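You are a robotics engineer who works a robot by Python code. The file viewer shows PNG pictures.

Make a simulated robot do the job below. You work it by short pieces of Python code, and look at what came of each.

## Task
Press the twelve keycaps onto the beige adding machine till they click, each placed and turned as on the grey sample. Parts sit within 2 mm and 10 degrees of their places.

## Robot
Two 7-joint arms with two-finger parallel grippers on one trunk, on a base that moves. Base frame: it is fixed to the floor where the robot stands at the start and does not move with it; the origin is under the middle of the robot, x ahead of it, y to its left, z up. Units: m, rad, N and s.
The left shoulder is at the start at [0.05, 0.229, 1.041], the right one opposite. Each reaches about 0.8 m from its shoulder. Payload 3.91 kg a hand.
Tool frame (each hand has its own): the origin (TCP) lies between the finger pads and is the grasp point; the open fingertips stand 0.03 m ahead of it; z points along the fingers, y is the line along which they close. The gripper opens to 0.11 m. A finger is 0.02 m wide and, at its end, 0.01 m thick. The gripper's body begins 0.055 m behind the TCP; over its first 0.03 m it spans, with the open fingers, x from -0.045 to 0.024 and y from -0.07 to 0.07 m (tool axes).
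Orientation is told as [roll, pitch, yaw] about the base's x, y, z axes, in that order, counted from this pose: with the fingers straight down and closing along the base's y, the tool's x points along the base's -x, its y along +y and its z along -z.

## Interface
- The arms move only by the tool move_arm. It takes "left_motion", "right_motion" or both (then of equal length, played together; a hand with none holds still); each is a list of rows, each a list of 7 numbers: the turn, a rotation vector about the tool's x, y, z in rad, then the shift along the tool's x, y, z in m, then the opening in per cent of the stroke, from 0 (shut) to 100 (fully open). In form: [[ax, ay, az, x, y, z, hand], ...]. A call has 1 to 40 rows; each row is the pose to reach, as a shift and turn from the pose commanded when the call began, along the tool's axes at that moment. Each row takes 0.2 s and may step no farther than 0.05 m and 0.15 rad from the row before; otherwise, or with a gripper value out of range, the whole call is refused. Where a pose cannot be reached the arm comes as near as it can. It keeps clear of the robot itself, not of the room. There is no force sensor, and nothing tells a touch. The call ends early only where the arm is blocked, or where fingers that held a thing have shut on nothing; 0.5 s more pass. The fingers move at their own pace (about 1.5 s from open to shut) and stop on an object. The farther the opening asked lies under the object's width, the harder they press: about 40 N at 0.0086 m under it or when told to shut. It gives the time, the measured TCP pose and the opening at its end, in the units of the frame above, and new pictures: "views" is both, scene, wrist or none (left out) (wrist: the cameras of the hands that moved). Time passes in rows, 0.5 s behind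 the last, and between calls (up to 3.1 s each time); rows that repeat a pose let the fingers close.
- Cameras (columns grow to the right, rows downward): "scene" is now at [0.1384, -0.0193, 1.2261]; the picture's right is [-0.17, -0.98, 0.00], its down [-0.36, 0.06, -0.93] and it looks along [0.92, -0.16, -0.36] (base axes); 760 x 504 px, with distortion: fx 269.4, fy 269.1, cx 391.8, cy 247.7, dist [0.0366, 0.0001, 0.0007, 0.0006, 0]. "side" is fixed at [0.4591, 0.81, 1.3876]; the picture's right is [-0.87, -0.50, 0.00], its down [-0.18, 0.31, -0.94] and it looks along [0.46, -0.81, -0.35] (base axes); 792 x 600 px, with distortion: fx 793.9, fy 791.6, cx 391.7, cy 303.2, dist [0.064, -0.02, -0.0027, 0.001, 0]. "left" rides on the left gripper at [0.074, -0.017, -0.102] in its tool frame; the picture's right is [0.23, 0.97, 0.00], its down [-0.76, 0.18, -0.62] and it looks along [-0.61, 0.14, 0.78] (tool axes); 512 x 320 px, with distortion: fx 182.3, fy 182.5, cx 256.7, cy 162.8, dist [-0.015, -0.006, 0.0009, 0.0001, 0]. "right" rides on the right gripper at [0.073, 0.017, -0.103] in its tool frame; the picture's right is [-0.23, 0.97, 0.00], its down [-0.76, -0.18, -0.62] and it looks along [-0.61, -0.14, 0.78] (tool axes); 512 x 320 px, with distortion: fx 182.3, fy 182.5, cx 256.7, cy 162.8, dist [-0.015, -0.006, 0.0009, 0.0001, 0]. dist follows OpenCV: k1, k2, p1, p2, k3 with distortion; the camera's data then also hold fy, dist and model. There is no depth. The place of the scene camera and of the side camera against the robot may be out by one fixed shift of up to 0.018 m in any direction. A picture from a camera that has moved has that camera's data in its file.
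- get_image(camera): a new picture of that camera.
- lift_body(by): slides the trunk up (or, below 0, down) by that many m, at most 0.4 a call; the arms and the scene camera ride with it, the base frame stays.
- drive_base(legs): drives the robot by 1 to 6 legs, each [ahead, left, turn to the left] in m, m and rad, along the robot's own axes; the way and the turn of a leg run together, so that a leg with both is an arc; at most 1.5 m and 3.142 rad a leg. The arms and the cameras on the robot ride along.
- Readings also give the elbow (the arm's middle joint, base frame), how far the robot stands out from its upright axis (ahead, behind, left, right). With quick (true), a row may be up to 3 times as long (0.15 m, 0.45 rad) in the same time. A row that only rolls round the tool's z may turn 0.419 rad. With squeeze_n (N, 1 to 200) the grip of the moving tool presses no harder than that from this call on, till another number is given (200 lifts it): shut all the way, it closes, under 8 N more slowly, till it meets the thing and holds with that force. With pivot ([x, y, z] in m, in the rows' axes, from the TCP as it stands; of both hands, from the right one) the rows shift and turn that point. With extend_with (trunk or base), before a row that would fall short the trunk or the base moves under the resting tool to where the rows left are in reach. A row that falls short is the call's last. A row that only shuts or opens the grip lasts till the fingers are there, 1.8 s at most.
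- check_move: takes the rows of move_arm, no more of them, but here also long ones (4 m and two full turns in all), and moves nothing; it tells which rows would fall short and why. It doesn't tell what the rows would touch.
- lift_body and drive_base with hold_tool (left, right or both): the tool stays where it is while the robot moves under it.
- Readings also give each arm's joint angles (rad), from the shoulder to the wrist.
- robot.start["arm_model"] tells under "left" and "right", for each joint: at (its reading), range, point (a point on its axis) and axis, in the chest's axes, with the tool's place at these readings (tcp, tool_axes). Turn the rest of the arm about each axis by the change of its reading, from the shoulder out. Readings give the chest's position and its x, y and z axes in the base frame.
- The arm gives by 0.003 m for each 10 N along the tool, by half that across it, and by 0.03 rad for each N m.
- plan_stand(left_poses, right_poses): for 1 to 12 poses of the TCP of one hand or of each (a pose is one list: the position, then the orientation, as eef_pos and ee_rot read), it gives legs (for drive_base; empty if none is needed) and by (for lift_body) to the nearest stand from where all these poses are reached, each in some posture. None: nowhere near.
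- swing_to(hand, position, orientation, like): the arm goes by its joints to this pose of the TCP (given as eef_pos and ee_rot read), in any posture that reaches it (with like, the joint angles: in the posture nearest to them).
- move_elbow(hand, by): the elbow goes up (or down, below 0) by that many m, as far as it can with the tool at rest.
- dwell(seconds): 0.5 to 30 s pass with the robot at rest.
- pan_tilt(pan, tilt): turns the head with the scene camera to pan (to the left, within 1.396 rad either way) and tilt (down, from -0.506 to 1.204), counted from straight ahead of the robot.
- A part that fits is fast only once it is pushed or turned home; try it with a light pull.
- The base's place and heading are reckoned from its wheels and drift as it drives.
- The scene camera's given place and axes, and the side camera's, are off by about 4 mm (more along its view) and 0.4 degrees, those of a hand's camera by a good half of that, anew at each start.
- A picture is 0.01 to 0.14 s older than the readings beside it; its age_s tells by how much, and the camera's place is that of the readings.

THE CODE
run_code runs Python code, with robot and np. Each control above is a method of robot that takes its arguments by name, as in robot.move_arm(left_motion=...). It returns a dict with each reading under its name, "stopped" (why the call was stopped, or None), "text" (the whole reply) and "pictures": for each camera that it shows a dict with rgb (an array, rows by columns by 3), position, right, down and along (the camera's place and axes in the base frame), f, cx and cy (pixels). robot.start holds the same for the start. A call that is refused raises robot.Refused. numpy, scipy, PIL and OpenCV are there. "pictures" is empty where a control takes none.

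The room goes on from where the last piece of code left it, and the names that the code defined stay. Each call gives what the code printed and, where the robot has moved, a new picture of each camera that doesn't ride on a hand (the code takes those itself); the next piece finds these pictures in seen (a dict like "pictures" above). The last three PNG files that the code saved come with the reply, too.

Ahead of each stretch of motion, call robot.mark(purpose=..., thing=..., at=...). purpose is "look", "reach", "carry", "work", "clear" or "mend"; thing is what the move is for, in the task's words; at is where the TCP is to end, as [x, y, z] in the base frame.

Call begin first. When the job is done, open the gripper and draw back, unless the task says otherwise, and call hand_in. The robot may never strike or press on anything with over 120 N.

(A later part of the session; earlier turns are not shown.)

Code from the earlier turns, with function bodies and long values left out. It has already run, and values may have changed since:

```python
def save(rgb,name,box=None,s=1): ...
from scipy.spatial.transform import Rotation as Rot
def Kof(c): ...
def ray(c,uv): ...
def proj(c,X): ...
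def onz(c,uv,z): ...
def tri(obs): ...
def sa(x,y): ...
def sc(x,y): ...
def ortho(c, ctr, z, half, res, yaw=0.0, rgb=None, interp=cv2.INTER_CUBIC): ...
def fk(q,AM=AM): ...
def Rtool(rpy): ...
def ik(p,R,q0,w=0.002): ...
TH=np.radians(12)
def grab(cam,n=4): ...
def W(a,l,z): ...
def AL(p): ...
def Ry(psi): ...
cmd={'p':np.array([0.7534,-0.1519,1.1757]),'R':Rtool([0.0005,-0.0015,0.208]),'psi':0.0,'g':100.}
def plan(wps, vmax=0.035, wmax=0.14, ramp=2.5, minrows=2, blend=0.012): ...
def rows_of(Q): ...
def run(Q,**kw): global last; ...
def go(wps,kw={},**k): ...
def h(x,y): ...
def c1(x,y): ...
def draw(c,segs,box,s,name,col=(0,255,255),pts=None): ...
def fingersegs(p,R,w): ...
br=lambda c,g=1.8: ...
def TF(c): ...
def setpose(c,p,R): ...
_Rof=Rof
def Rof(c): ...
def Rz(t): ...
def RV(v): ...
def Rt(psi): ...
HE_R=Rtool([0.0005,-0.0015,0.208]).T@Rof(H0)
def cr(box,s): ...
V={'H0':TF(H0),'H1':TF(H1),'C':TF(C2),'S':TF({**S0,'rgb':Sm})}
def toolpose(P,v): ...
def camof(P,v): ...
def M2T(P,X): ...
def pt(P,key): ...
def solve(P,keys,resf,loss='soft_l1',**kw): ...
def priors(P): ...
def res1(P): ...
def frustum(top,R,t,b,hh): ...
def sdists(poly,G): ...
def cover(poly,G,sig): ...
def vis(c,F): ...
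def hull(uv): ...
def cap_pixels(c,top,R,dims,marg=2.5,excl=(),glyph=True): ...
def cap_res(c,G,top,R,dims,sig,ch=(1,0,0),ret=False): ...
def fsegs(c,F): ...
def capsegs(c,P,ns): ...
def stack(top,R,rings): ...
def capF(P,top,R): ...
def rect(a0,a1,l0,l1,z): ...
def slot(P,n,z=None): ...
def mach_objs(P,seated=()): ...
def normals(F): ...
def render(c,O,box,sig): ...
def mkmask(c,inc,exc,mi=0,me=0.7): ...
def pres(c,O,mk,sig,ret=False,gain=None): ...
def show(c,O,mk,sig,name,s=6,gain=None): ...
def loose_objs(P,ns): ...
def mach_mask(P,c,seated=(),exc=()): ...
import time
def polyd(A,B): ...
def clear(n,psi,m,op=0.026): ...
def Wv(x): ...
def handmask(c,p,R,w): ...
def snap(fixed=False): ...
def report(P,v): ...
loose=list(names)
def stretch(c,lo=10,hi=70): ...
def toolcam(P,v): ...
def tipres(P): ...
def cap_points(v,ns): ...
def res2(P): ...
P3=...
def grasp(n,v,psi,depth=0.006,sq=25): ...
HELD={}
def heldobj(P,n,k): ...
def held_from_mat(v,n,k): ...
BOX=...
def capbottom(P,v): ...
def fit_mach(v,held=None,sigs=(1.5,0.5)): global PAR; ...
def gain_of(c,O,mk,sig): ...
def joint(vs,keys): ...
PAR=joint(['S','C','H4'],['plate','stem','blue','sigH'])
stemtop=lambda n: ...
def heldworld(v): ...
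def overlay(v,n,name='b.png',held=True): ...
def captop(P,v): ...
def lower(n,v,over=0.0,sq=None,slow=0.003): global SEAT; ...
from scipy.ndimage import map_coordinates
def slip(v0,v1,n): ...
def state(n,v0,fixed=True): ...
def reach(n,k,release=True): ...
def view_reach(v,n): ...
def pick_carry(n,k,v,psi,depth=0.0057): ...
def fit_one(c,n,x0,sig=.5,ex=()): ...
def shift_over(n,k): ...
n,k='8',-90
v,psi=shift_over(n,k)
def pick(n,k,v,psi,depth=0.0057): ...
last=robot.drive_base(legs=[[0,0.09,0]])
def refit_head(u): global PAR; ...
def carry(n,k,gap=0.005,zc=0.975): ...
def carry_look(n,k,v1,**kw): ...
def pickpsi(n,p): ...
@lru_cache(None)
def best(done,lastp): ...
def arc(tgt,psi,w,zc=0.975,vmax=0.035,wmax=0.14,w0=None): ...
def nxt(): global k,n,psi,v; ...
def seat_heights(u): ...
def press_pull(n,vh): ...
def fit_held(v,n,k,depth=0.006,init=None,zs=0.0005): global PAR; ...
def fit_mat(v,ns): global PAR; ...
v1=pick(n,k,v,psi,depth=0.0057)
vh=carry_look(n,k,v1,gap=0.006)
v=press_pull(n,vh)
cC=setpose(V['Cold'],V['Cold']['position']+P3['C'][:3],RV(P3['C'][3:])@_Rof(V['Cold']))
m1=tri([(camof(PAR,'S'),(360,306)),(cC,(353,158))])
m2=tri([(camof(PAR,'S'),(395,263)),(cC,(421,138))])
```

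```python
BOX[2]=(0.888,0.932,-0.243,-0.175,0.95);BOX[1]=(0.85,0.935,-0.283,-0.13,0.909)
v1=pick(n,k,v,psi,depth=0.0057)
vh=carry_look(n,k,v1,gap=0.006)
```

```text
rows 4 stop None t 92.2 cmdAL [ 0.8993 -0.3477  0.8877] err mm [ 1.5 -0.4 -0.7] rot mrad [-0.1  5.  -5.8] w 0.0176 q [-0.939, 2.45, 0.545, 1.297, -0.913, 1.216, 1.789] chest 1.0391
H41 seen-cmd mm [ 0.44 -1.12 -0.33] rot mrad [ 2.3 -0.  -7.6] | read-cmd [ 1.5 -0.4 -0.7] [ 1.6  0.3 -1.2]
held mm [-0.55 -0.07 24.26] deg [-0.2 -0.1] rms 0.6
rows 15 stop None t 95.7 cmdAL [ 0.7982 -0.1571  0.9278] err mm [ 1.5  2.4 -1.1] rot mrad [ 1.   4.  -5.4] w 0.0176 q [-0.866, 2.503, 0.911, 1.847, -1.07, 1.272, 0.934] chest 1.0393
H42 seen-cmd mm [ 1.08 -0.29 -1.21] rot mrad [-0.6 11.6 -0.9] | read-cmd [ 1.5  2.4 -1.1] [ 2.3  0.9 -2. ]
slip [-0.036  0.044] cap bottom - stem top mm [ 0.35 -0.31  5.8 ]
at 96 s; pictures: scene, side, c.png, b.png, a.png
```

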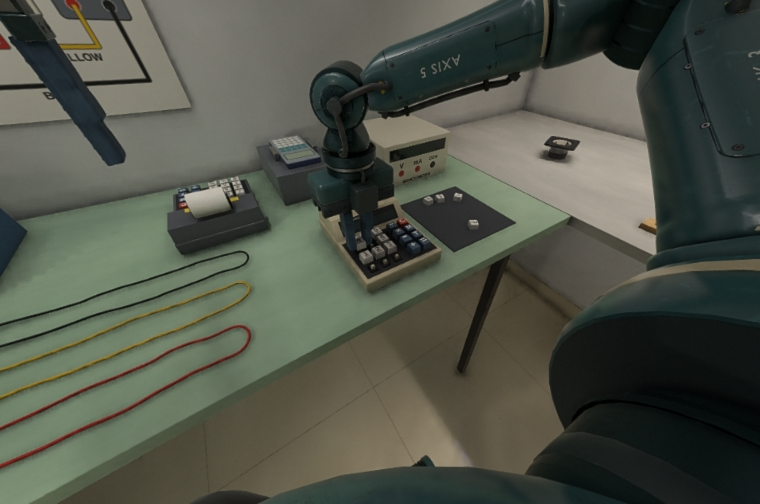

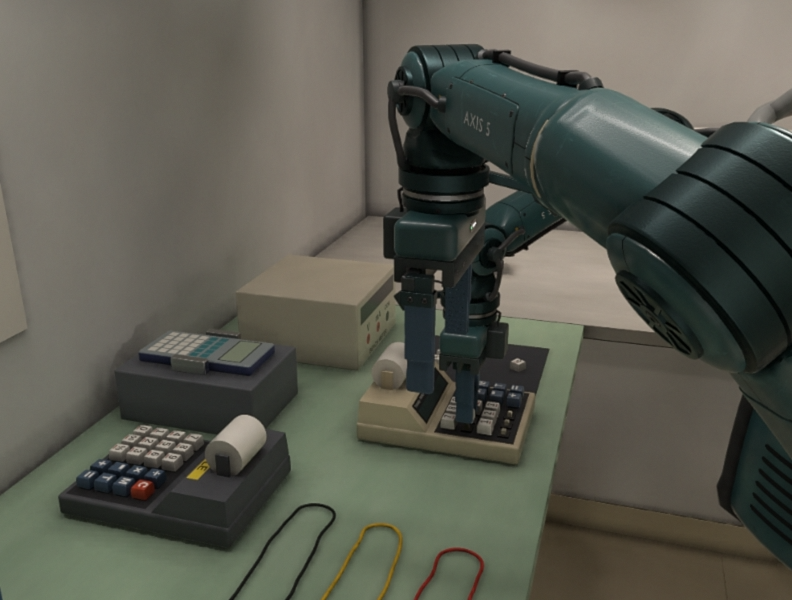

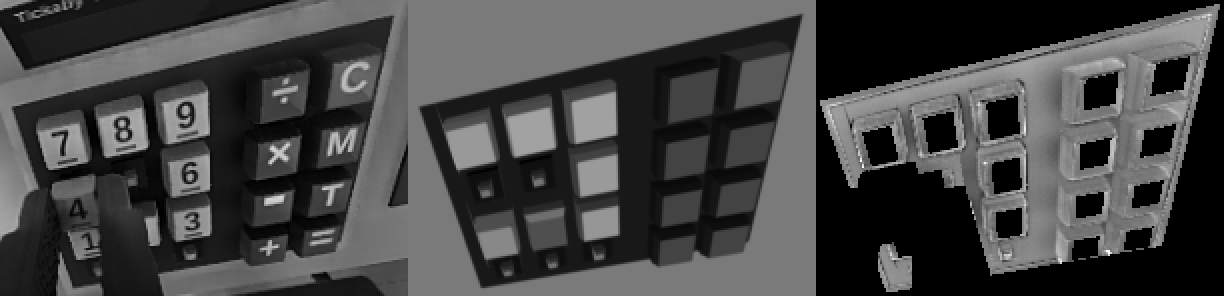

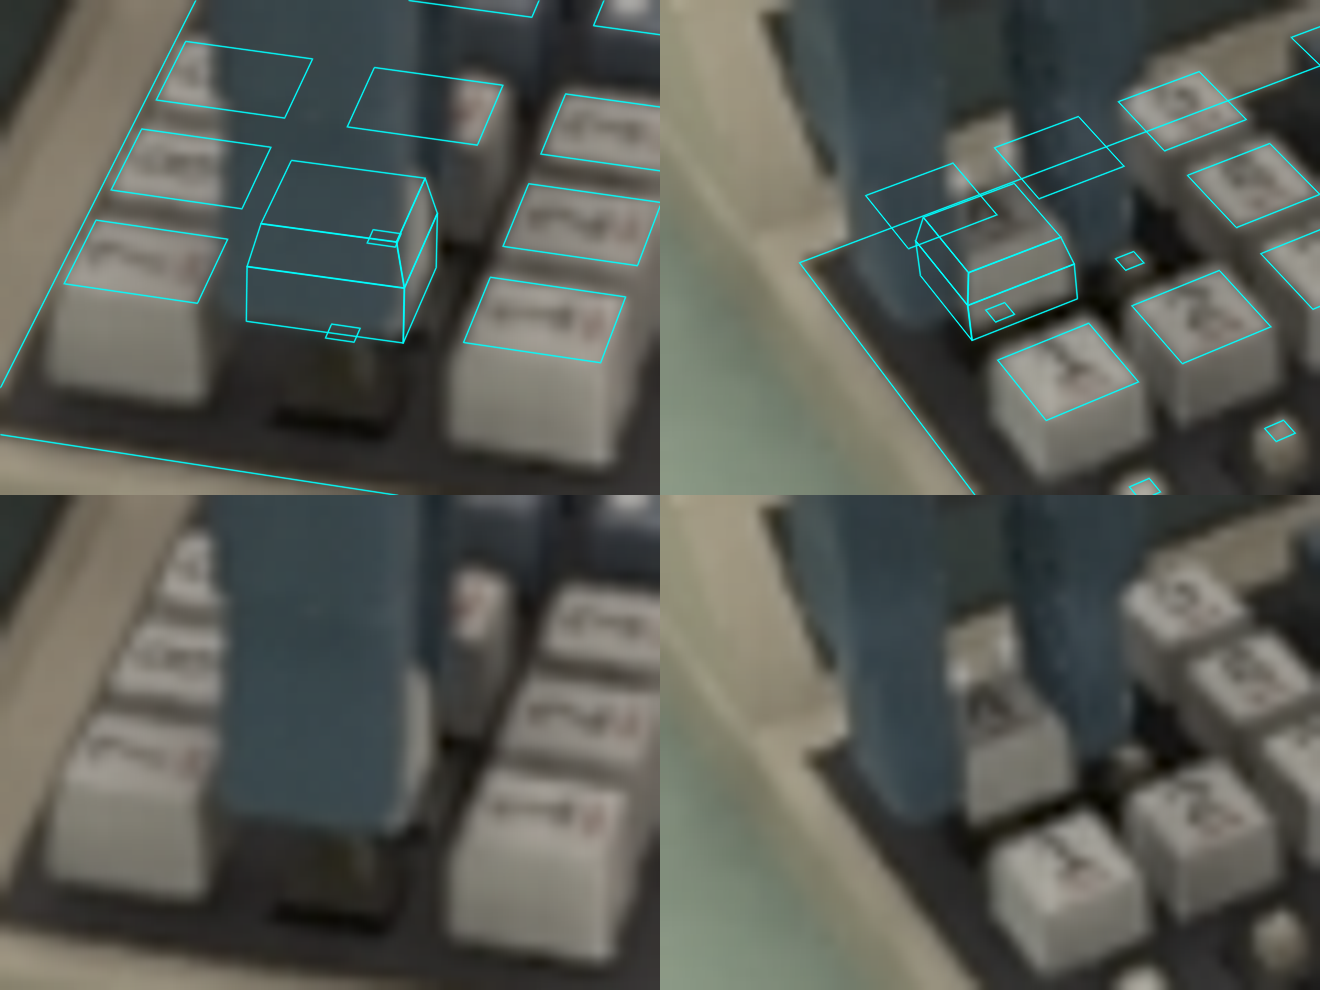

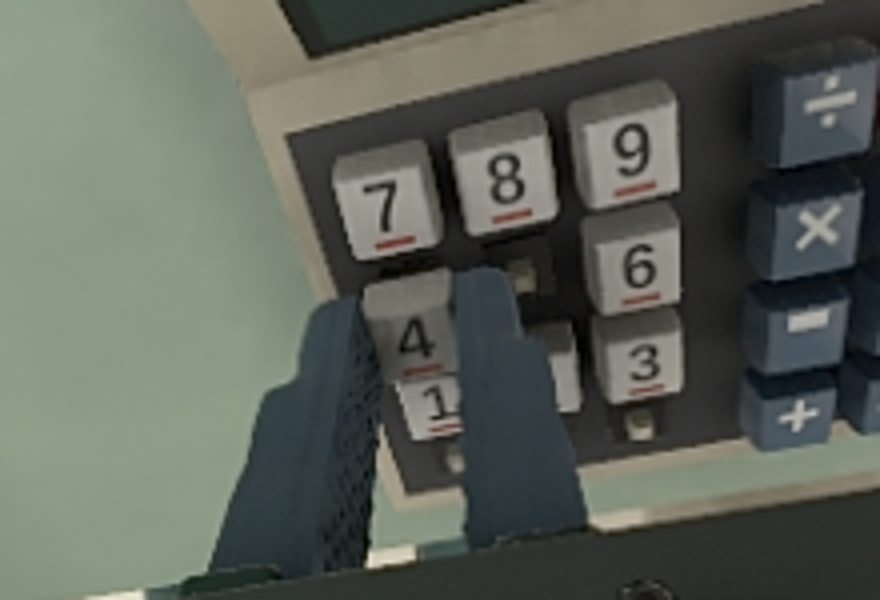

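```python
v=press_pull(n,vh)
nxt();print(seat_heights('S'+v[1:]))
```

```text
rows 7 stop None t 97.2 cmdAL [ 0.7978 -0.1568  0.9106] err mm [1.9 1.5 5.1] rot mrad [-3.   2.  -5.4] w 0.0171 q [-0.881, 2.505, 0.894, 1.862, -1.091, 1.241, 0.946] chest 1.0392
H43 seen-cmd mm [ 0.25 -0.2   3.76] rot mrad [-3.3  9.1 -2.2] | read-cmd [1.9 1.5 5.1] [2.2 1.3 3.5]
  slip [0.   0.01] cap top - seat mm [-0.62  0.04 -1.04]  cmd below seat 6.0
rows 3 stop None t 98.0 cmdAL [ 0.7978 -0.1568  0.917 ] err mm [ 2.1  1.4 -1.3] rot mrad [-0.1  9.  -4.4] w 0.0171 q [-0.88, 2.505, 0.894, 1.859, -1.082, 1.244, 0.939] chest 1.0386
H44 seen-cmd mm [ 0.45 -0.26 -2.65] rot mrad [-1.3 14.8 -1.7] | read-cmd [ 2.1  1.4 -1.3] [ 0.1  2.1 -2.3]
  slip [-0.03 -0.01] cap top - seat mm [-0.56  0.02 -0.95]  cmd below seat -0.46
RESULT 4 (-1.04, -0.95)
rows 1 stop None t 98.8 cmdAL [ 0.7978 -0.1568  0.917 ] err mm [ 1.8  1.1 -0.4] rot mrad [-3.   2.  -4.4] w 0.0211 q [-0.874, 2.508, 0.894, 1.859, -1.086, 1.244, 0.944] chest 1.0389
rows 14 stop None t 102.1 cmdAL [ 0.8915 -0.4121  0.9031] err mm [-0.   0.9  0.5] rot mrad [-2.5 -1.2 -7.6] w 0.0262 q [-0.995, 2.267, 0.747, 1.216, -1.107, 1.379, -1.084] chest 1.0413
H45 seen-cmd mm [-0.37  0.2  -0.01] rot mrad [-1.5  0.1 -7.4] | read-cmd [-0.   0.9  0.5] [ 1.4  1.2 -0.4]
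5 off [-0.0644  0.1242  0.4273] 1.0753561729320291
{'3': [-0.09, 0.35], '9': [0.07, 0.29], '8': [0.01, -0.06], '1': [0.11, -0.05], '7': [-0.02, -0.01], '2': [0.13, -0.03], '6': [0.03, 0.25], '4': [0.1, 0.16]}
at 102 s; pictures: scene, side, a.png
```

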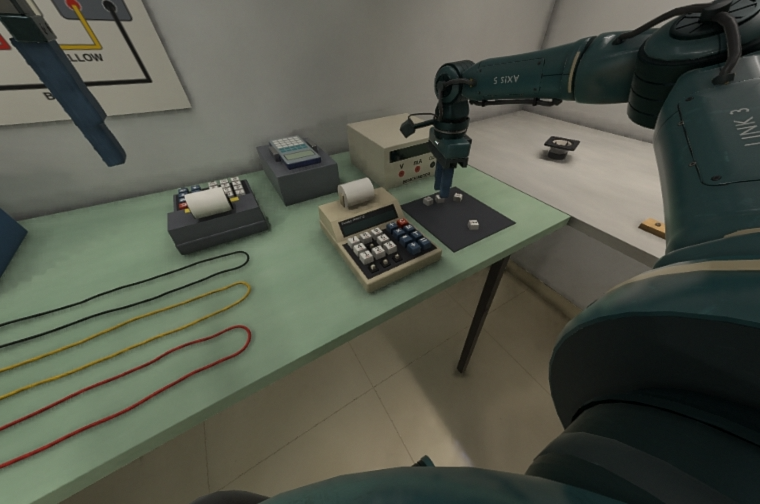

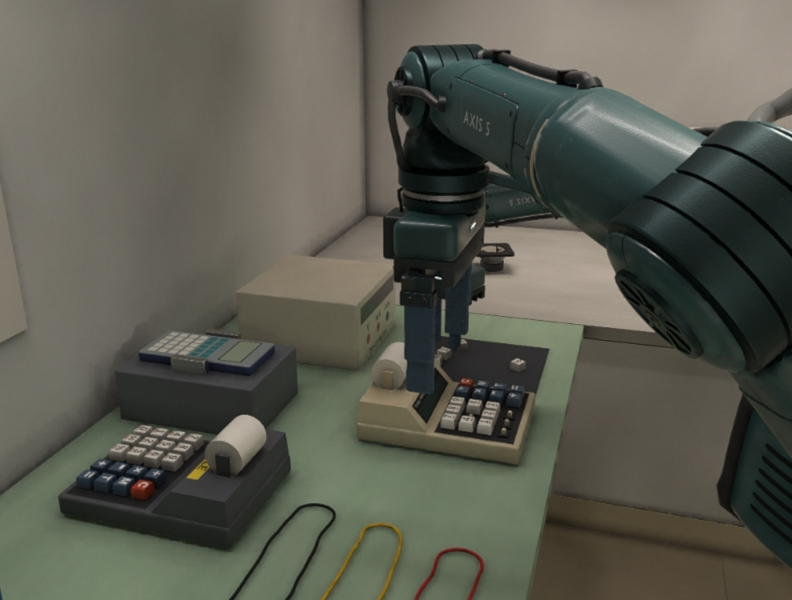

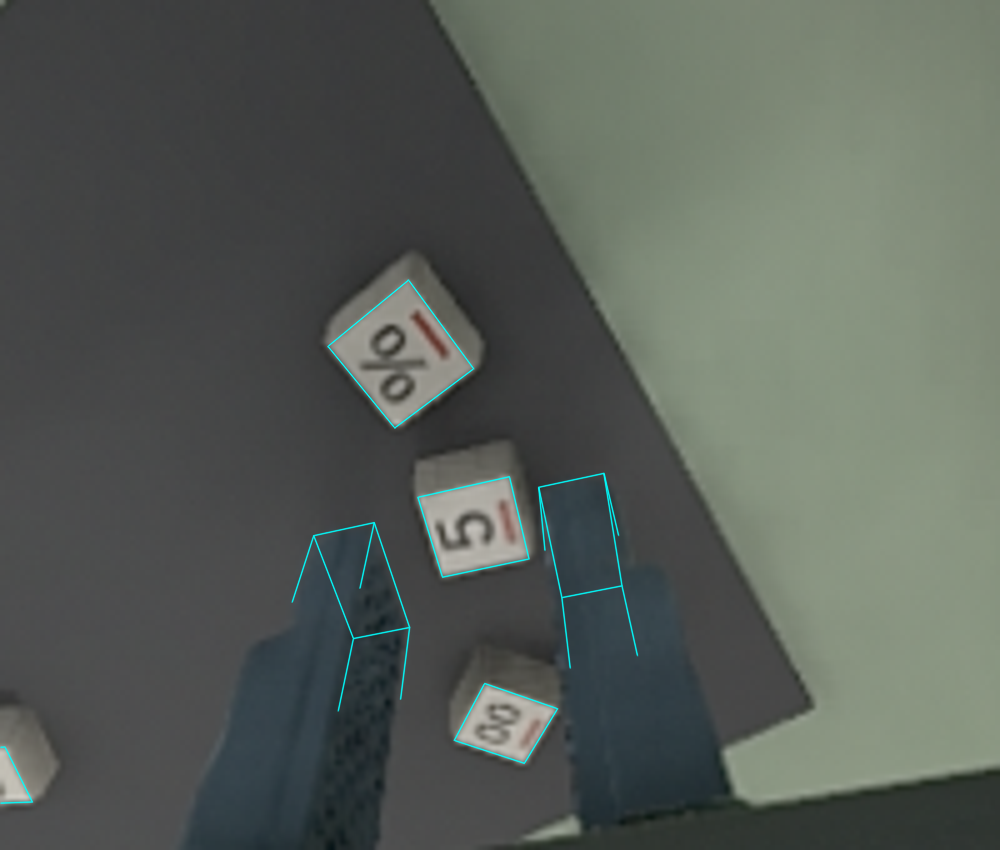

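```python
def capF(P,top,R): d=P['dims'];return stack(top,R,[(d[0],0),(d[1],d[2]),(d[1],0.012)])
t0=time.time()
P5=joint(['S','H4','H10','H17','H22','H32','H37','H42'],['plate','blue','dims'])
for u in['H4','H10','H17','H22','H32','H37','H42']: report(P5,u)
print(time.time()-t0)
```

```text
code10:54: RuntimeWarning: invalid value encountered in sqrt
  sd=np.sqrt(np.diag(np.linalg.pinv(r.jac.T@r.jac)))
plate [-0.0494  0.0497 -0.099   0.041   0.8764] [0. 0. 0. 0. 0.]
blue [-0.0568  0.0149] [0. 0.]
dims [    0.0154     0.0176     0.003  13794.5018] [ 0.  0.  0. nan]
S [-0.0018  0.0085 -0.0037  0.0055 -0.0023  0.0028] [0.0007 0.0005 0.0008 0.0006 0.0007 0.0005]
tH4 [-0.002  -0.0006 -0.001  -0.0004 -0.0022  0.0035] [0.     0.     0.     0.0007 0.0009 0.0002]
tH10 [ 0.0001 -0.0005  0.0006 -0.0016  0.0025  0.0034] [0.     0.0001 0.0001 0.0009 0.0011 0.0004]
tH17 [-0.0016 -0.0012 -0.0005  0.0025 -0.0027  0.0046] [0.     0.     0.0001 0.0009 0.0009 0.0003]
tH22 [-0.0014 -0.0006 -0.0004  0.001   0.0095  0.0015] [0.     0.     0.     0.0005 0.0005 0.0002]
tH32 [-0.0011 -0.001   0.0004 -0.0017 -0.0028  0.0039] [0.     0.     0.     0.0007 0.0007 0.0002]
tH37 [ 0.0003 -0.0021 -0.0002  0.0003  0.0005  0.0038] [0.     0.     0.     0.0005 0.0006 0.0002]
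tH42 [-0.0008 -0.0018  0.0008 -0.0017  0.0044  0.0055] [0.     0.     0.     0.0004 0.0005 0.0002]
H4 seen-cmd mm [0.36 0.41 0.72] rot mrad [ 1.8 -5.1  4.3] | read-cmd [2.4 1.2 1.6] [2.3 0.8 1.9]
H10 seen-cmd mm [ 0.83 -0.45  0.28] rot mrad [0.3 1.3 4.7] | read-cmd [-0.3  0.5 -0.8] [ 1.9 -0.4  0.2]
H17 seen-cmd mm [-0.42  0.16  0.11] rot mrad [-0.4 -3.2 -4.9] | read-cmd [1.7 0.4 0.9] [0.8 2.4 0.3]
H22 seen-cmd mm [ 1.16 -0.32 -0.18] rot mrad [ 2.1 13.1 -1.6] | read-cmd [1.9 0.3 0.6] [ 3.2  0.2 -0.1]
H32 seen-cmd mm [ 0.69 -0.07  0.03] rot mrad [-0.3  0.8 -2.3] | read-cmd [ 1.7  2.4 -0.1] [ 1.9 -0.5 -0.6]
H37 seen-cmd mm [ 0.74 -0.69  0.36] rot mrad [-4.   2.7  0.2] | read-cmd [0.5 0.9 0.9] [0.5 1.9 0.1]
H42 seen-cmd mm [ 1.15 -0.16 -0.74] rot mrad [-2.9  8.   0.2] | read-cmd [ 1.5  2.4 -1.1] [ 2.3  0.9 -2. ]
93.68654012680054
at 102 s; pictures: none, as the robot has not moved
```

```python
P5['dims'][3]=0.012;PAR=P5
fit_mat(v,loose)
v1=pick(n,k,v,psi,depth=0.0037)
vh=carry_look(n,k,v1,gap=0.006)
```

```text
H45 seen-cmd mm [-0.37  0.11 -0.12] rot mrad [-1.2  0.6 -8.2] | read-cmd [-0.   0.9  0.5] [ 1.4  1.2 -0.4]
rows 4 stop None t 103.6 cmdAL [ 0.8923 -0.4117  0.8895] err mm [0.4 1.6 0.3] rot mrad [-2.5 -1.2 -9.6] w 0.0171 q [-1.019, 2.267, 0.74, 1.222, -1.108, 1.347, -1.079] chest 1.0413
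held mm [-0.54 -0.04 26.29] deg [-0.4  0. ] rms 0.6
rows 23 stop stopped in row 3 (right hand): the held thing left the tool; the commanded pose is now the measured one t 104.5 cmdAL [ 0.7979 -0.1806  0.9299] err mm [  89.4 -215.7   -6.1] rot mrad [   4.9   -2.7 2604.7] w 0.0 q [-0.929, 2.285, 0.719, 1.26, -1.077, 1.4, -0.864] chest 1.0413
Traceback (most recent call last):
  File "code45", line 5, in <module>
    vh=carry_look(n,k,v1,gap=0.006)
  File "code30", line 23, in carry_look
    carry(n,np.radians(k),**kw);assert last['stopped'] is None
                                       ^^^^^^^^^^^^^^^^^^^^^^^
AssertionError
at 104 s; pictures: scene, side
```

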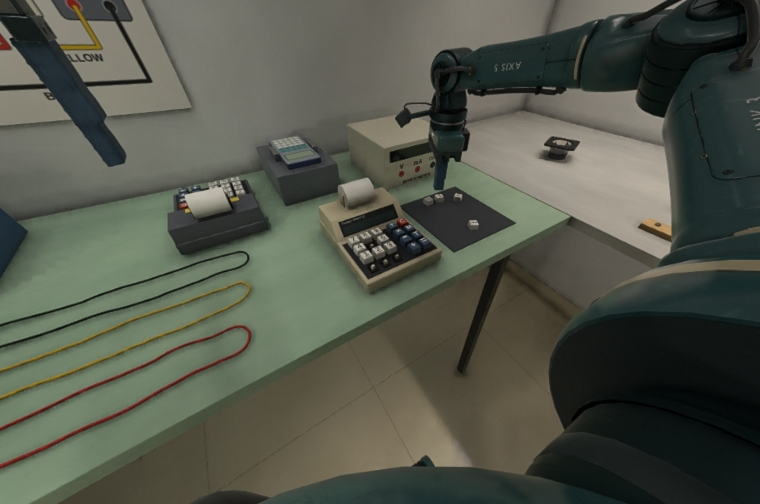

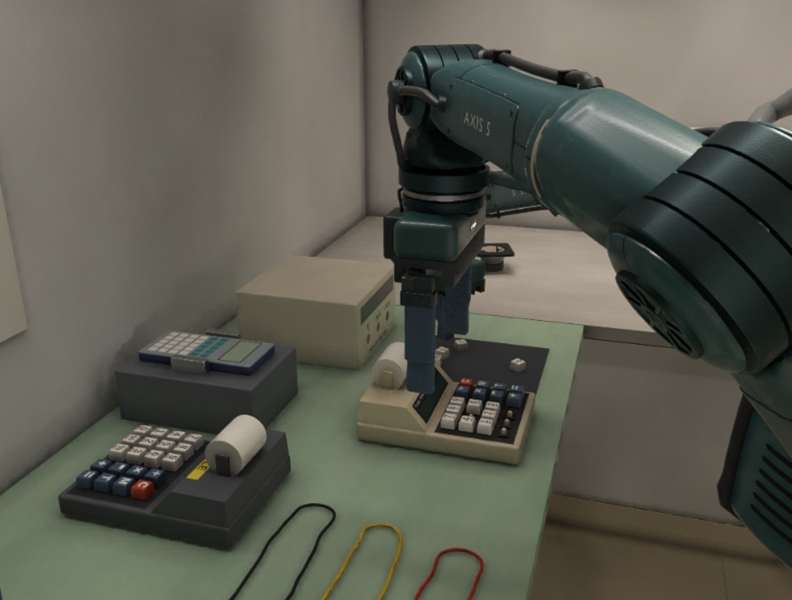

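```python
print(last['text'])
loose.append('5')
Rm=Rtool(last['right_ee_rot']);ps=last['right_ee_rot'][2]-TH
cmd.update(p=np.array(last['right_eef_pos']),R=Rm,psi=ps,g=0.)
v=snap(True);fit_mat(v,['%','00','0'])
c=camof(PAR,v);p,R=toolpose(PAR,v);print(p,np.degrees(ps))
new,e=fit_one(c,'5',PAR['cap5'],ex=handmask(c,p,R,0));print((new-PAR['cap5'])*[1e3,1e3,57.3],e)
view_reach(v,'5');draw(br(V[v1],1.5),[],(225,105,290,165),10,'b.png');draw(br(V['C'+v[1:]],1.5),[],(405,170,485,235),10,'c.png');
```

```text
clock: 104.5
left_eef_pos: [0.7282, 0.2706, 1.1305]
left_ee_rot: [0.0, 0.0, 0.211]
left_gripper_width: 0.1099
left_joint angles: [2.559, 0.367, -2.04, 1.499, 2.463, -1.644, 0.939]
left_elbow: [0.497, 0.4589, 1.2816]
right_eef_pos: [0.9503, -0.2032, 0.9238]
right_ee_rot: [-0.004, 0.001, -1.884]
right_gripper_width: 0.0
right_joint angles: [-0.929, 2.285, 0.719, 1.26, -1.077, 1.4, -0.864]
right_elbow: [0.6686, -0.2992, 1.1585]
right joints allow a turn about the tool's z of: [4.014, -2.094]
trunk travel left (down, up): [-0.26, 0.243]
robot x, y, heading: [0.349, 0.0988, 0.206]
stands out: [0.602, 0.295, 0.395, 0.525]
chest position: [0.35, 0.0975, 1.0413]
chest axes: [[0.9781, 0.2083, 0.0001], [-0.2083, 0.9781, -0.0002], [-0.0002, 0.0002, 1.0]]
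head pan, tilt: [-0.552, 0.721]
stopped in row 3 (right hand): the held thing left the tool; the commanded pose is now the measured one
H47 seen-cmd mm [-1.1  -2.45 -0.53] rot mrad [ 20.4 -17.8  23.9] | read-cmd [0. 0. 0.] [-0.8  0.9  0.1]
[ 0.8862 -0.3988  0.9233] -119.94524860264708
[ 3.1574 -1.1846 -1.2992] 1.090552004156936
at 104 s; pictures: a.png, b.png, c.png
```

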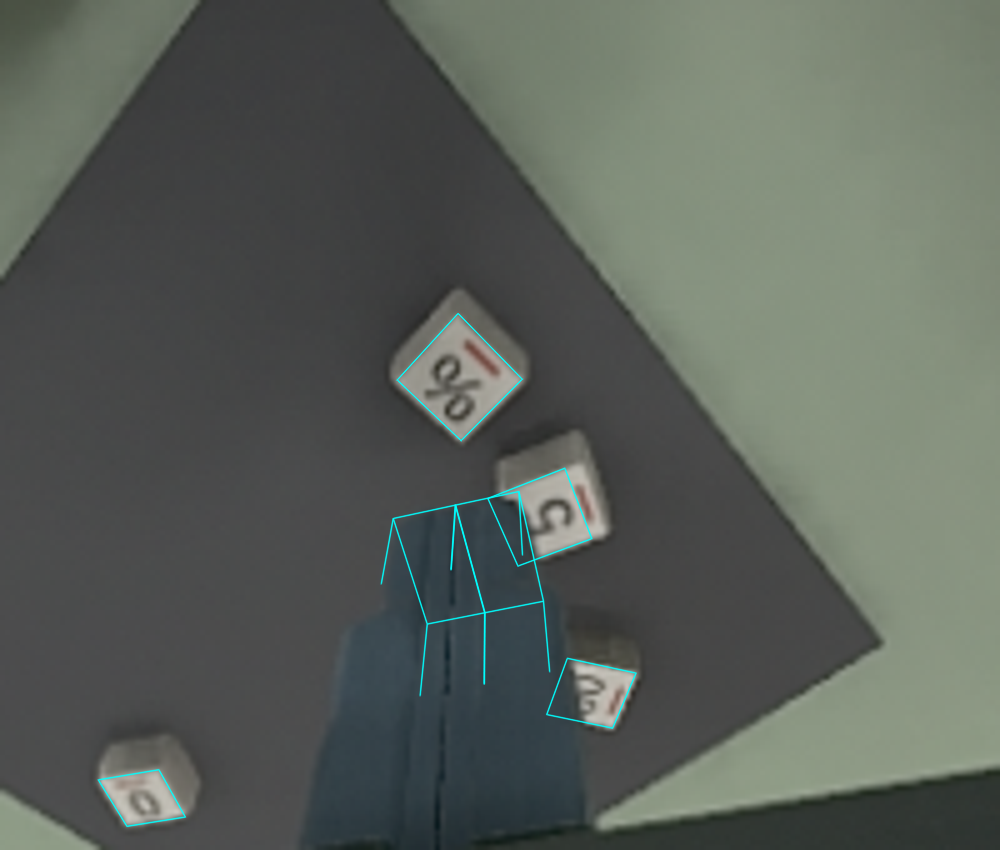

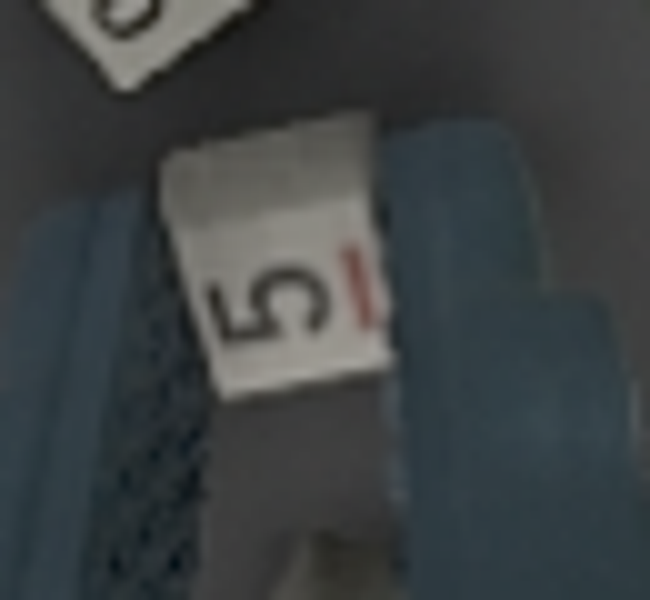

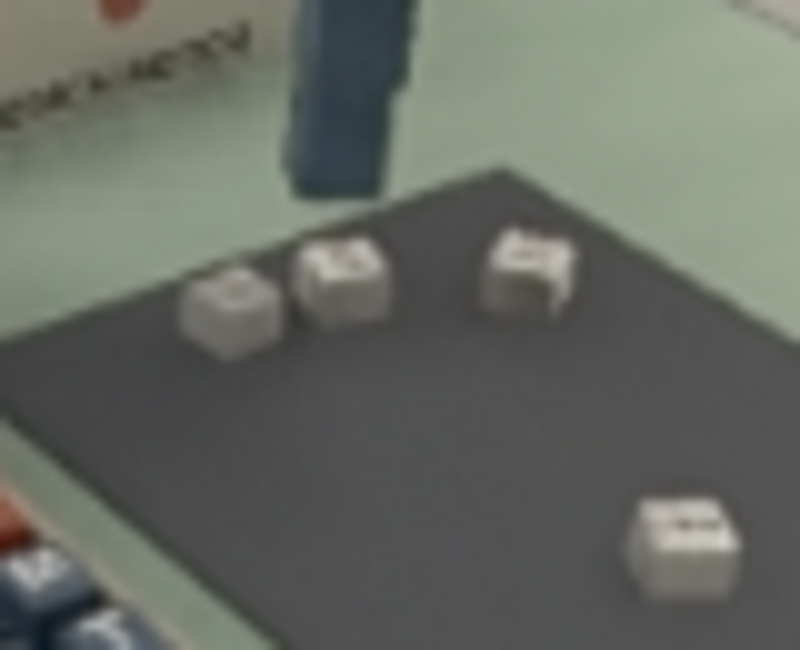

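```python
def matobj(P): m=P['mat'];return [(0,'mat',(m[:3]+rect(-m[4],m[4],-m[5],m[5],0)@Rz(m[3]).T)[None])]
def mat_edges(P,v,rad=4):
    c=camof(P,v);Fq=matobj(P)[0][2][0];hm=[hull(x) for x in handmask(c,*toolpose(P,v),V[v].get('w',.11))];I=c['rgb'][...,1];out=[]
    for i in range(4):
        a,b=Fq[i],Fq[(i+1)%4]
        for t in np.linspace(.04,.96,45):
            X=a+t*(b-a);Xc=(X-c['position'])@Rof(c)
            if Xc[2]<=0 or np.hypot(*Xc[:2])/Xc[2]>1.3: continue
            u,u2=proj(c,[X,X+.01*(b-a)])
            if not(7<u[0]<505 and 7<u[1]<313) or any(sdists(x,u[None]).min()>-7 for x in hm): continue
            e=(u2-u)/np.linalg.norm(u2-u);nn=np.array([-e[1],e[0]])
            if nn@(proj(c,X+.02*(X-P['mat'][:3]))[0]-u)<0: nn=-nn
            s=np.arange(-rad,rad+.01,.25);pr=map_coordinates(I,(u+s[:,None]*nn).T[::-1],order=1);lo,hi=pr[:4].mean(),pr[-4:].mean()
            if hi<1.8*lo or lo>60: continue
            out.append((i,u+nn*(rad-np.trapezoid((pr-lo)/(hi-lo),s))))
    return out
def edge_res(P,v,E):
    c=camof(P,v);m=P['mat'];X=onz(c,[e[1] for e in E],m[2]);x=(X-m[:3])@Rz(m[3]);ii=np.array([e[0] for e in E])
    d=np.choose(ii,[x[:,1]-m[5],-x[:,0]-m[4],-x[:,1]-m[5],x[:,0]-m[4]])
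    return d/(np.linalg.norm(X-c['position'],axis=1)/182*.35)
vs=['H1','H2','H3','H8','H9','H14','H15','H20','H21','H25','H26','H30','H31']
for it in range(2):
    EE={u:mat_edges(PAR,u) for u in vs}
    PAR,sd,r_=solve(PAR,['mat'],lambda P:np.concatenate([edge_res(P,u,EE[u]) for u in vs]));print(PAR['mat'],sd,np.std(r_.fun))
def fit_mat(v,ns):
    global PAR
    for sig,mi,rad in[(1.5,4,6),(0.5,2.5,3.5)]:
        c=camof(PAR,v);O,gl=loose_objs(PAR,ns);E=mat_edges(PAR,v,rad)
        if ns: mk=mkmask(c,[proj(c,o[2].reshape(-1,3)) for o in O],([proj(c,g) for g in gl] if sig<1 else [])+handmask(c,*toolpose(PAR,v),V[v]['w']),mi)
        PAR,sd,r_=solve(PAR,['t'+v],lambda P:np.r_[pres(camof(P,v),O,mk,sig)/3 if ns else [],edge_res(P,v,E)/1.5,np.repeat(P['t'+v]/np.r_[[.006]*3,[.003]*3],4),(toolpose(P,v)[0][2]-V[v]['cmd'][2]+0.0003)/0.0004],max_nfev=20)
    report(PAR,v)
for u,ns in[('H35',['6','0']),('H40',['4','5','%']),('H45',['5','%','00','0']),('H46',['%','00','0'])]: fit_mat(u,ns)
PAR['t'+v]=np.zeros(6);fit_mat(v,['00','0'])
c=camof(PAR,v);p,R=toolpose(PAR,v)
for m in['5','%']:
    new,e=fit_one(c,m,PAR['cap'+m],ex=handmask(c,p,R,0));print(m,(new-PAR['cap'+m])*[1e3,1e3,57.3],e);PAR['cap'+m]=new
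print([clear('5',np.radians(-270),m) for m in('%','00')])
```

```text
[ 0.8313 -0.4056  0.8505  0.0115  0.0947  0.0871] {'mat': array([0.    , 0.    , 0.    , 0.0003, 0.    , 0.    ])} 0.5430921002906528
[ 0.8313 -0.4056  0.8505  0.0114  0.0947  0.0872] {'mat': array([0.    , 0.    , 0.    , 0.0003, 0.    , 0.    ])} 0.5708142304315919
H35 seen-cmd mm [ 0.11  0.35 -0.95] rot mrad [-1.7  0.9 -8. ] | read-cmd [0.3 1.7 0.5] [0.2 0.8 0.2]
H40 seen-cmd mm [ 0.53 -1.25 -0.41] rot mrad [ 0.6  6.6 -6.2] | read-cmd [ 1.9 -0.3  0.3] [ 2.1 -0.3  0.5]
H45 seen-cmd mm [-0.44  0.2  -0.1 ] rot mrad [-2.8 -0.5 -7.7] | read-cmd [-0.   0.9  0.5] [ 1.4  1.2 -0.4]
H46 seen-cmd mm [-0.74  0.71 -0.87] rot mrad [-5.5 -0.1 -8.1] | read-cmd [0.4 1.6 0.3] [-0.4  1.6 -0.5]
H47 seen-cmd mm [-0.65 -2.18 -3.29] rot mrad [ 1.9 -0.2 19.4] | read-cmd [0. 0. 0.] [-0.8  0.9  0.1]
5 [ 3.0381 -1.0081 -1.1673] 1.0580960577360772
% [ 0.0035 -0.4497  0.1273] 0.9638300192954472
[np.float64(0.007610613004683768), np.float64(0.020945462430759273)]
at 104 s; pictures: none, as the robot has not moved
```

```python
v=snap(True);print(np.abs(V[v]['rgb']-V['H47']['rgb']).mean(),V[v]['position'],V['H47']['position'],V[v]['age_s'])
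fit_mat(v,['00','0','%','5'])
print(Rot.from_matrix(Rof(V[v])@HE_R.T@Rt(cmd['psi']).T).as_rotvec())
p,R=toolpose(PAR,v)
draw(br(camof(PAR,'C'+v[1:]),1.5),fingersegs(p,R,0)+fsegs(camof(PAR,'C'),loose_objs(PAR,['5'])[0][0][2]),(405,160,485,225),10,'c.png');view_reach(v,'5')
```

```text
2.146287 [ 0.9378 -0.3408  1.0269] [ 0.9378 -0.3408  1.0269] 0.12
H48 seen-cmd mm [-0.64 -2.15 -3.3 ] rot mrad [ 1.5 -0.2 19.4] | read-cmd [0. 0. 0.] [-0.8  0.9  0.1]
[ 0.0007  0.0005 -0.0024]
at 104 s; pictures: c.png, a.png
```

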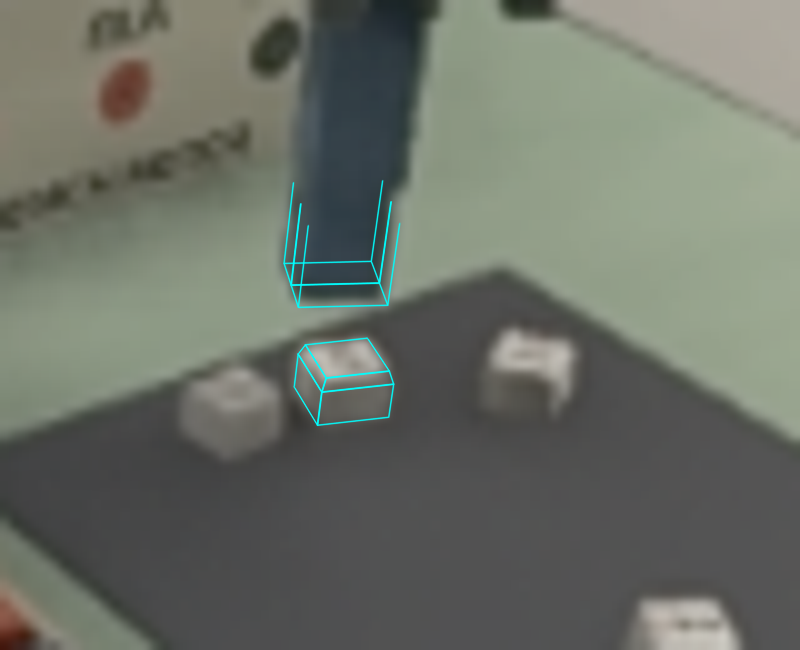

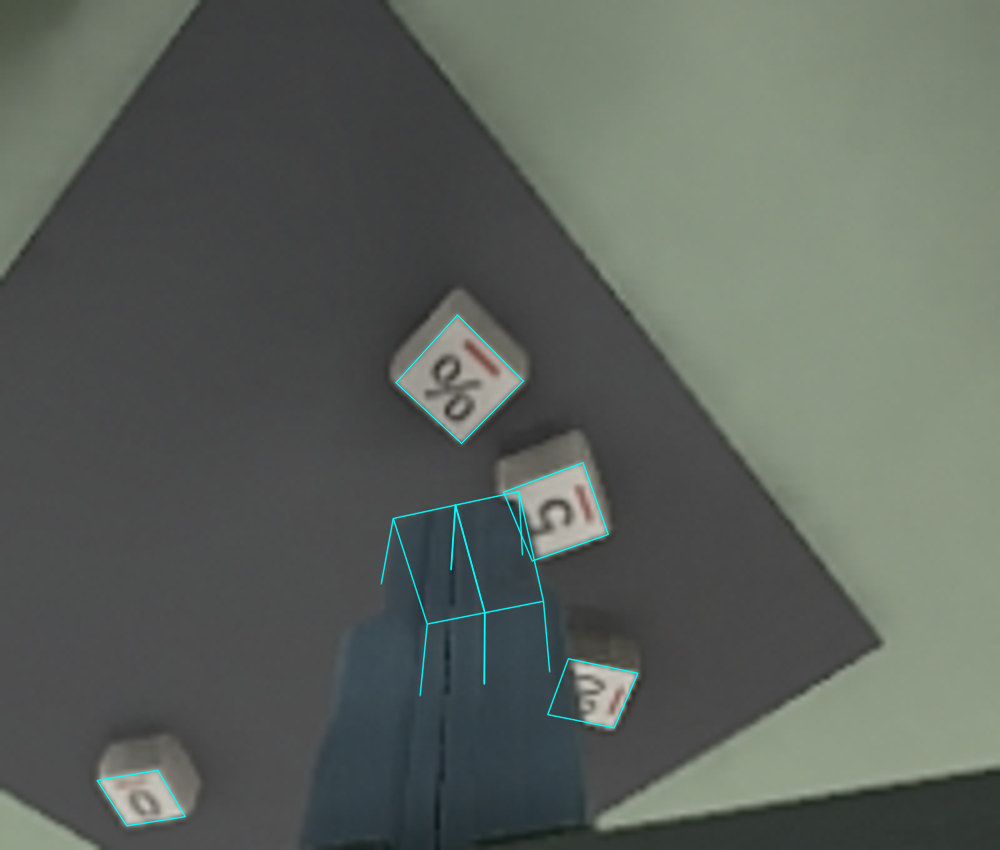

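```python
cmd['p']=cmd['p']-Wv([0.0008,0.001,0.0002])
n,k='5',-270;cp=PAR['cap5'];psi=np.radians(pickpsi(n,k))
tgt=W(cp[0],cp[1],PAR['capz'][0]+0.043)
robot.mark(purpose='mend',thing='keycap 5 (it slipped)',at=W(cp[0],cp[1],PAR['capz'][0]+0.0245).tolist())
go([(tgt+[0,0,.006],psi,0.026),(tgt,psi,0.026)],vmax=0.009,ramp=2)
v=snap(True);fit_mat(v,['00','0','%'])
c=camof(PAR,v);new,e=fit_one(c,n,PAR['cap'+n],ex=handmask(c,*toolpose(PAR,v),V[v]['w']));print((new-PAR['cap'+n])*[1e3,1e3,57.3],e)
view_reach(v,n)
```

```text
rows 4 stop None t 105.8 cmdAL [ 0.8949 -0.4126  0.9061] err mm [-0.1  0.5  0.1] rot mrad [-1.4 -3.8  3.1] w 0.0255 q [-0.991, 2.283, 0.73, 1.196, -1.084, 1.375, -1.091] chest 1.0413
H49 seen-cmd mm [-0.73  0.   -1.13] rot mrad [-0.7 -2.5 -5.3] | read-cmd [-0.1  0.5  0.1] [ 1.5  0.1 -0.3]
[-0.0801  0.3077  0.5049] 0.9979549683499871
at 106 s; pictures: scene, side, a.png
```

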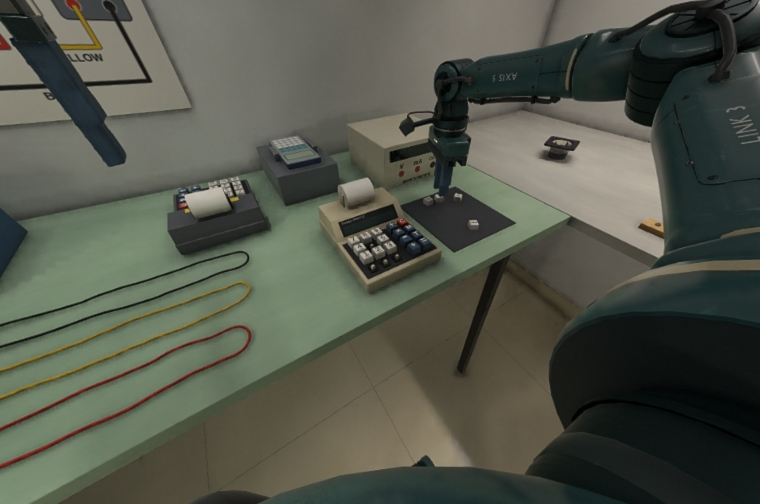

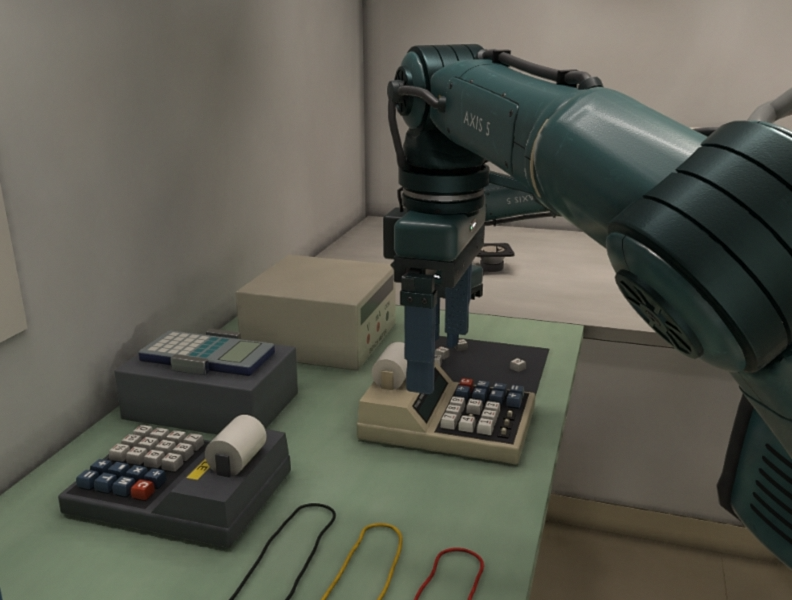

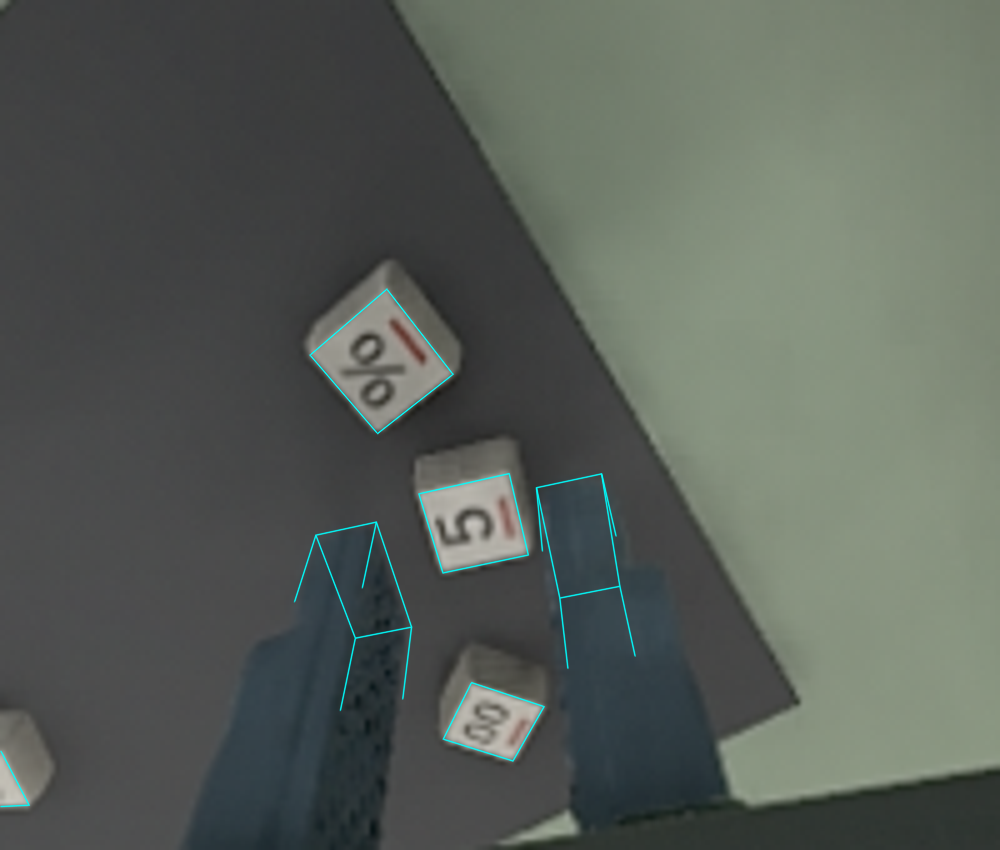

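```python
PAR['cap5']=new
cmd['p']=cmd['p']-[0,0,0.0005];V[v]['cmd']=AL(cmd['p'])
def pick(n,k,v,psi,depth=0.0057):
    grasp(n,v,psi,depth);assert last['stopped'] is None and 0.0145<last['right_gripper_width']<0.019
    v1=snap();loose.remove(n)
    zt=toolpose(PAR,v)[0][2]+V[v1]['cmd'][2]-V[v]['cmd'][2]
    fit_mat(v1,loose);z1=toolpose(PAR,v1)[0][2]
    if abs(z1-zt)<0.0012: zt=(zt+2*z1)/3
    fit_held(v1,n,np.radians(k),depth=0.03-(zt-PAR['capz'][0]),zs=0.00005);HELD[n]=PAR['held'].copy()
    assert np.abs(HELD[n][:2]).max()<0.002
    return v1
v1=pick(n,k,v,psi+0.012,depth=0.0053)
vh=carry_look(n,k,v1,gap=0.006)
```

```text
rows 5 stop None t 107.7 cmdAL [ 0.8955 -0.4123  0.8884] err mm [-0.2  1.7  1.3] rot mrad [-1.  -2.8 -3.9] w 0.0168 q [-1.019, 2.283, 0.723, 1.204, -1.087, 1.337, -1.093] chest 1.0413
H50 seen-cmd mm [-0.9   0.44 -0.78] rot mrad [-1.1 -1.5 -5.9] | read-cmd [-0.2  1.7  1.3] [ 0.1  1.4 -1.3]
held mm [-0.52  0.01 24.63] deg [-0.3  0.2] rms 0.69
rows 23 stop None t 112.6 cmdAL [ 0.798  -0.1806  0.9282] err mm [ 1.7  1.8 -0.7] rot mrad [-3.  -1.   1.7] w 0.017 q [-0.787, 2.478, 0.805, 1.871, -1.04, 1.232, 2.429] chest 1.0413
H51 seen-cmd mm [-1.32  0.07  0.1 ] rot mrad [ 5.4 -6.   9.8] | read-cmd [ 1.7  1.8 -0.7] [-0.7  1.8 -0.4]
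slip [ 0.0654 -0.0094] cap bottom - stem top mm [-1.41  0.23  7.1 ]
at 113 s; pictures: scene, side, c.png, b.png, a.png
```

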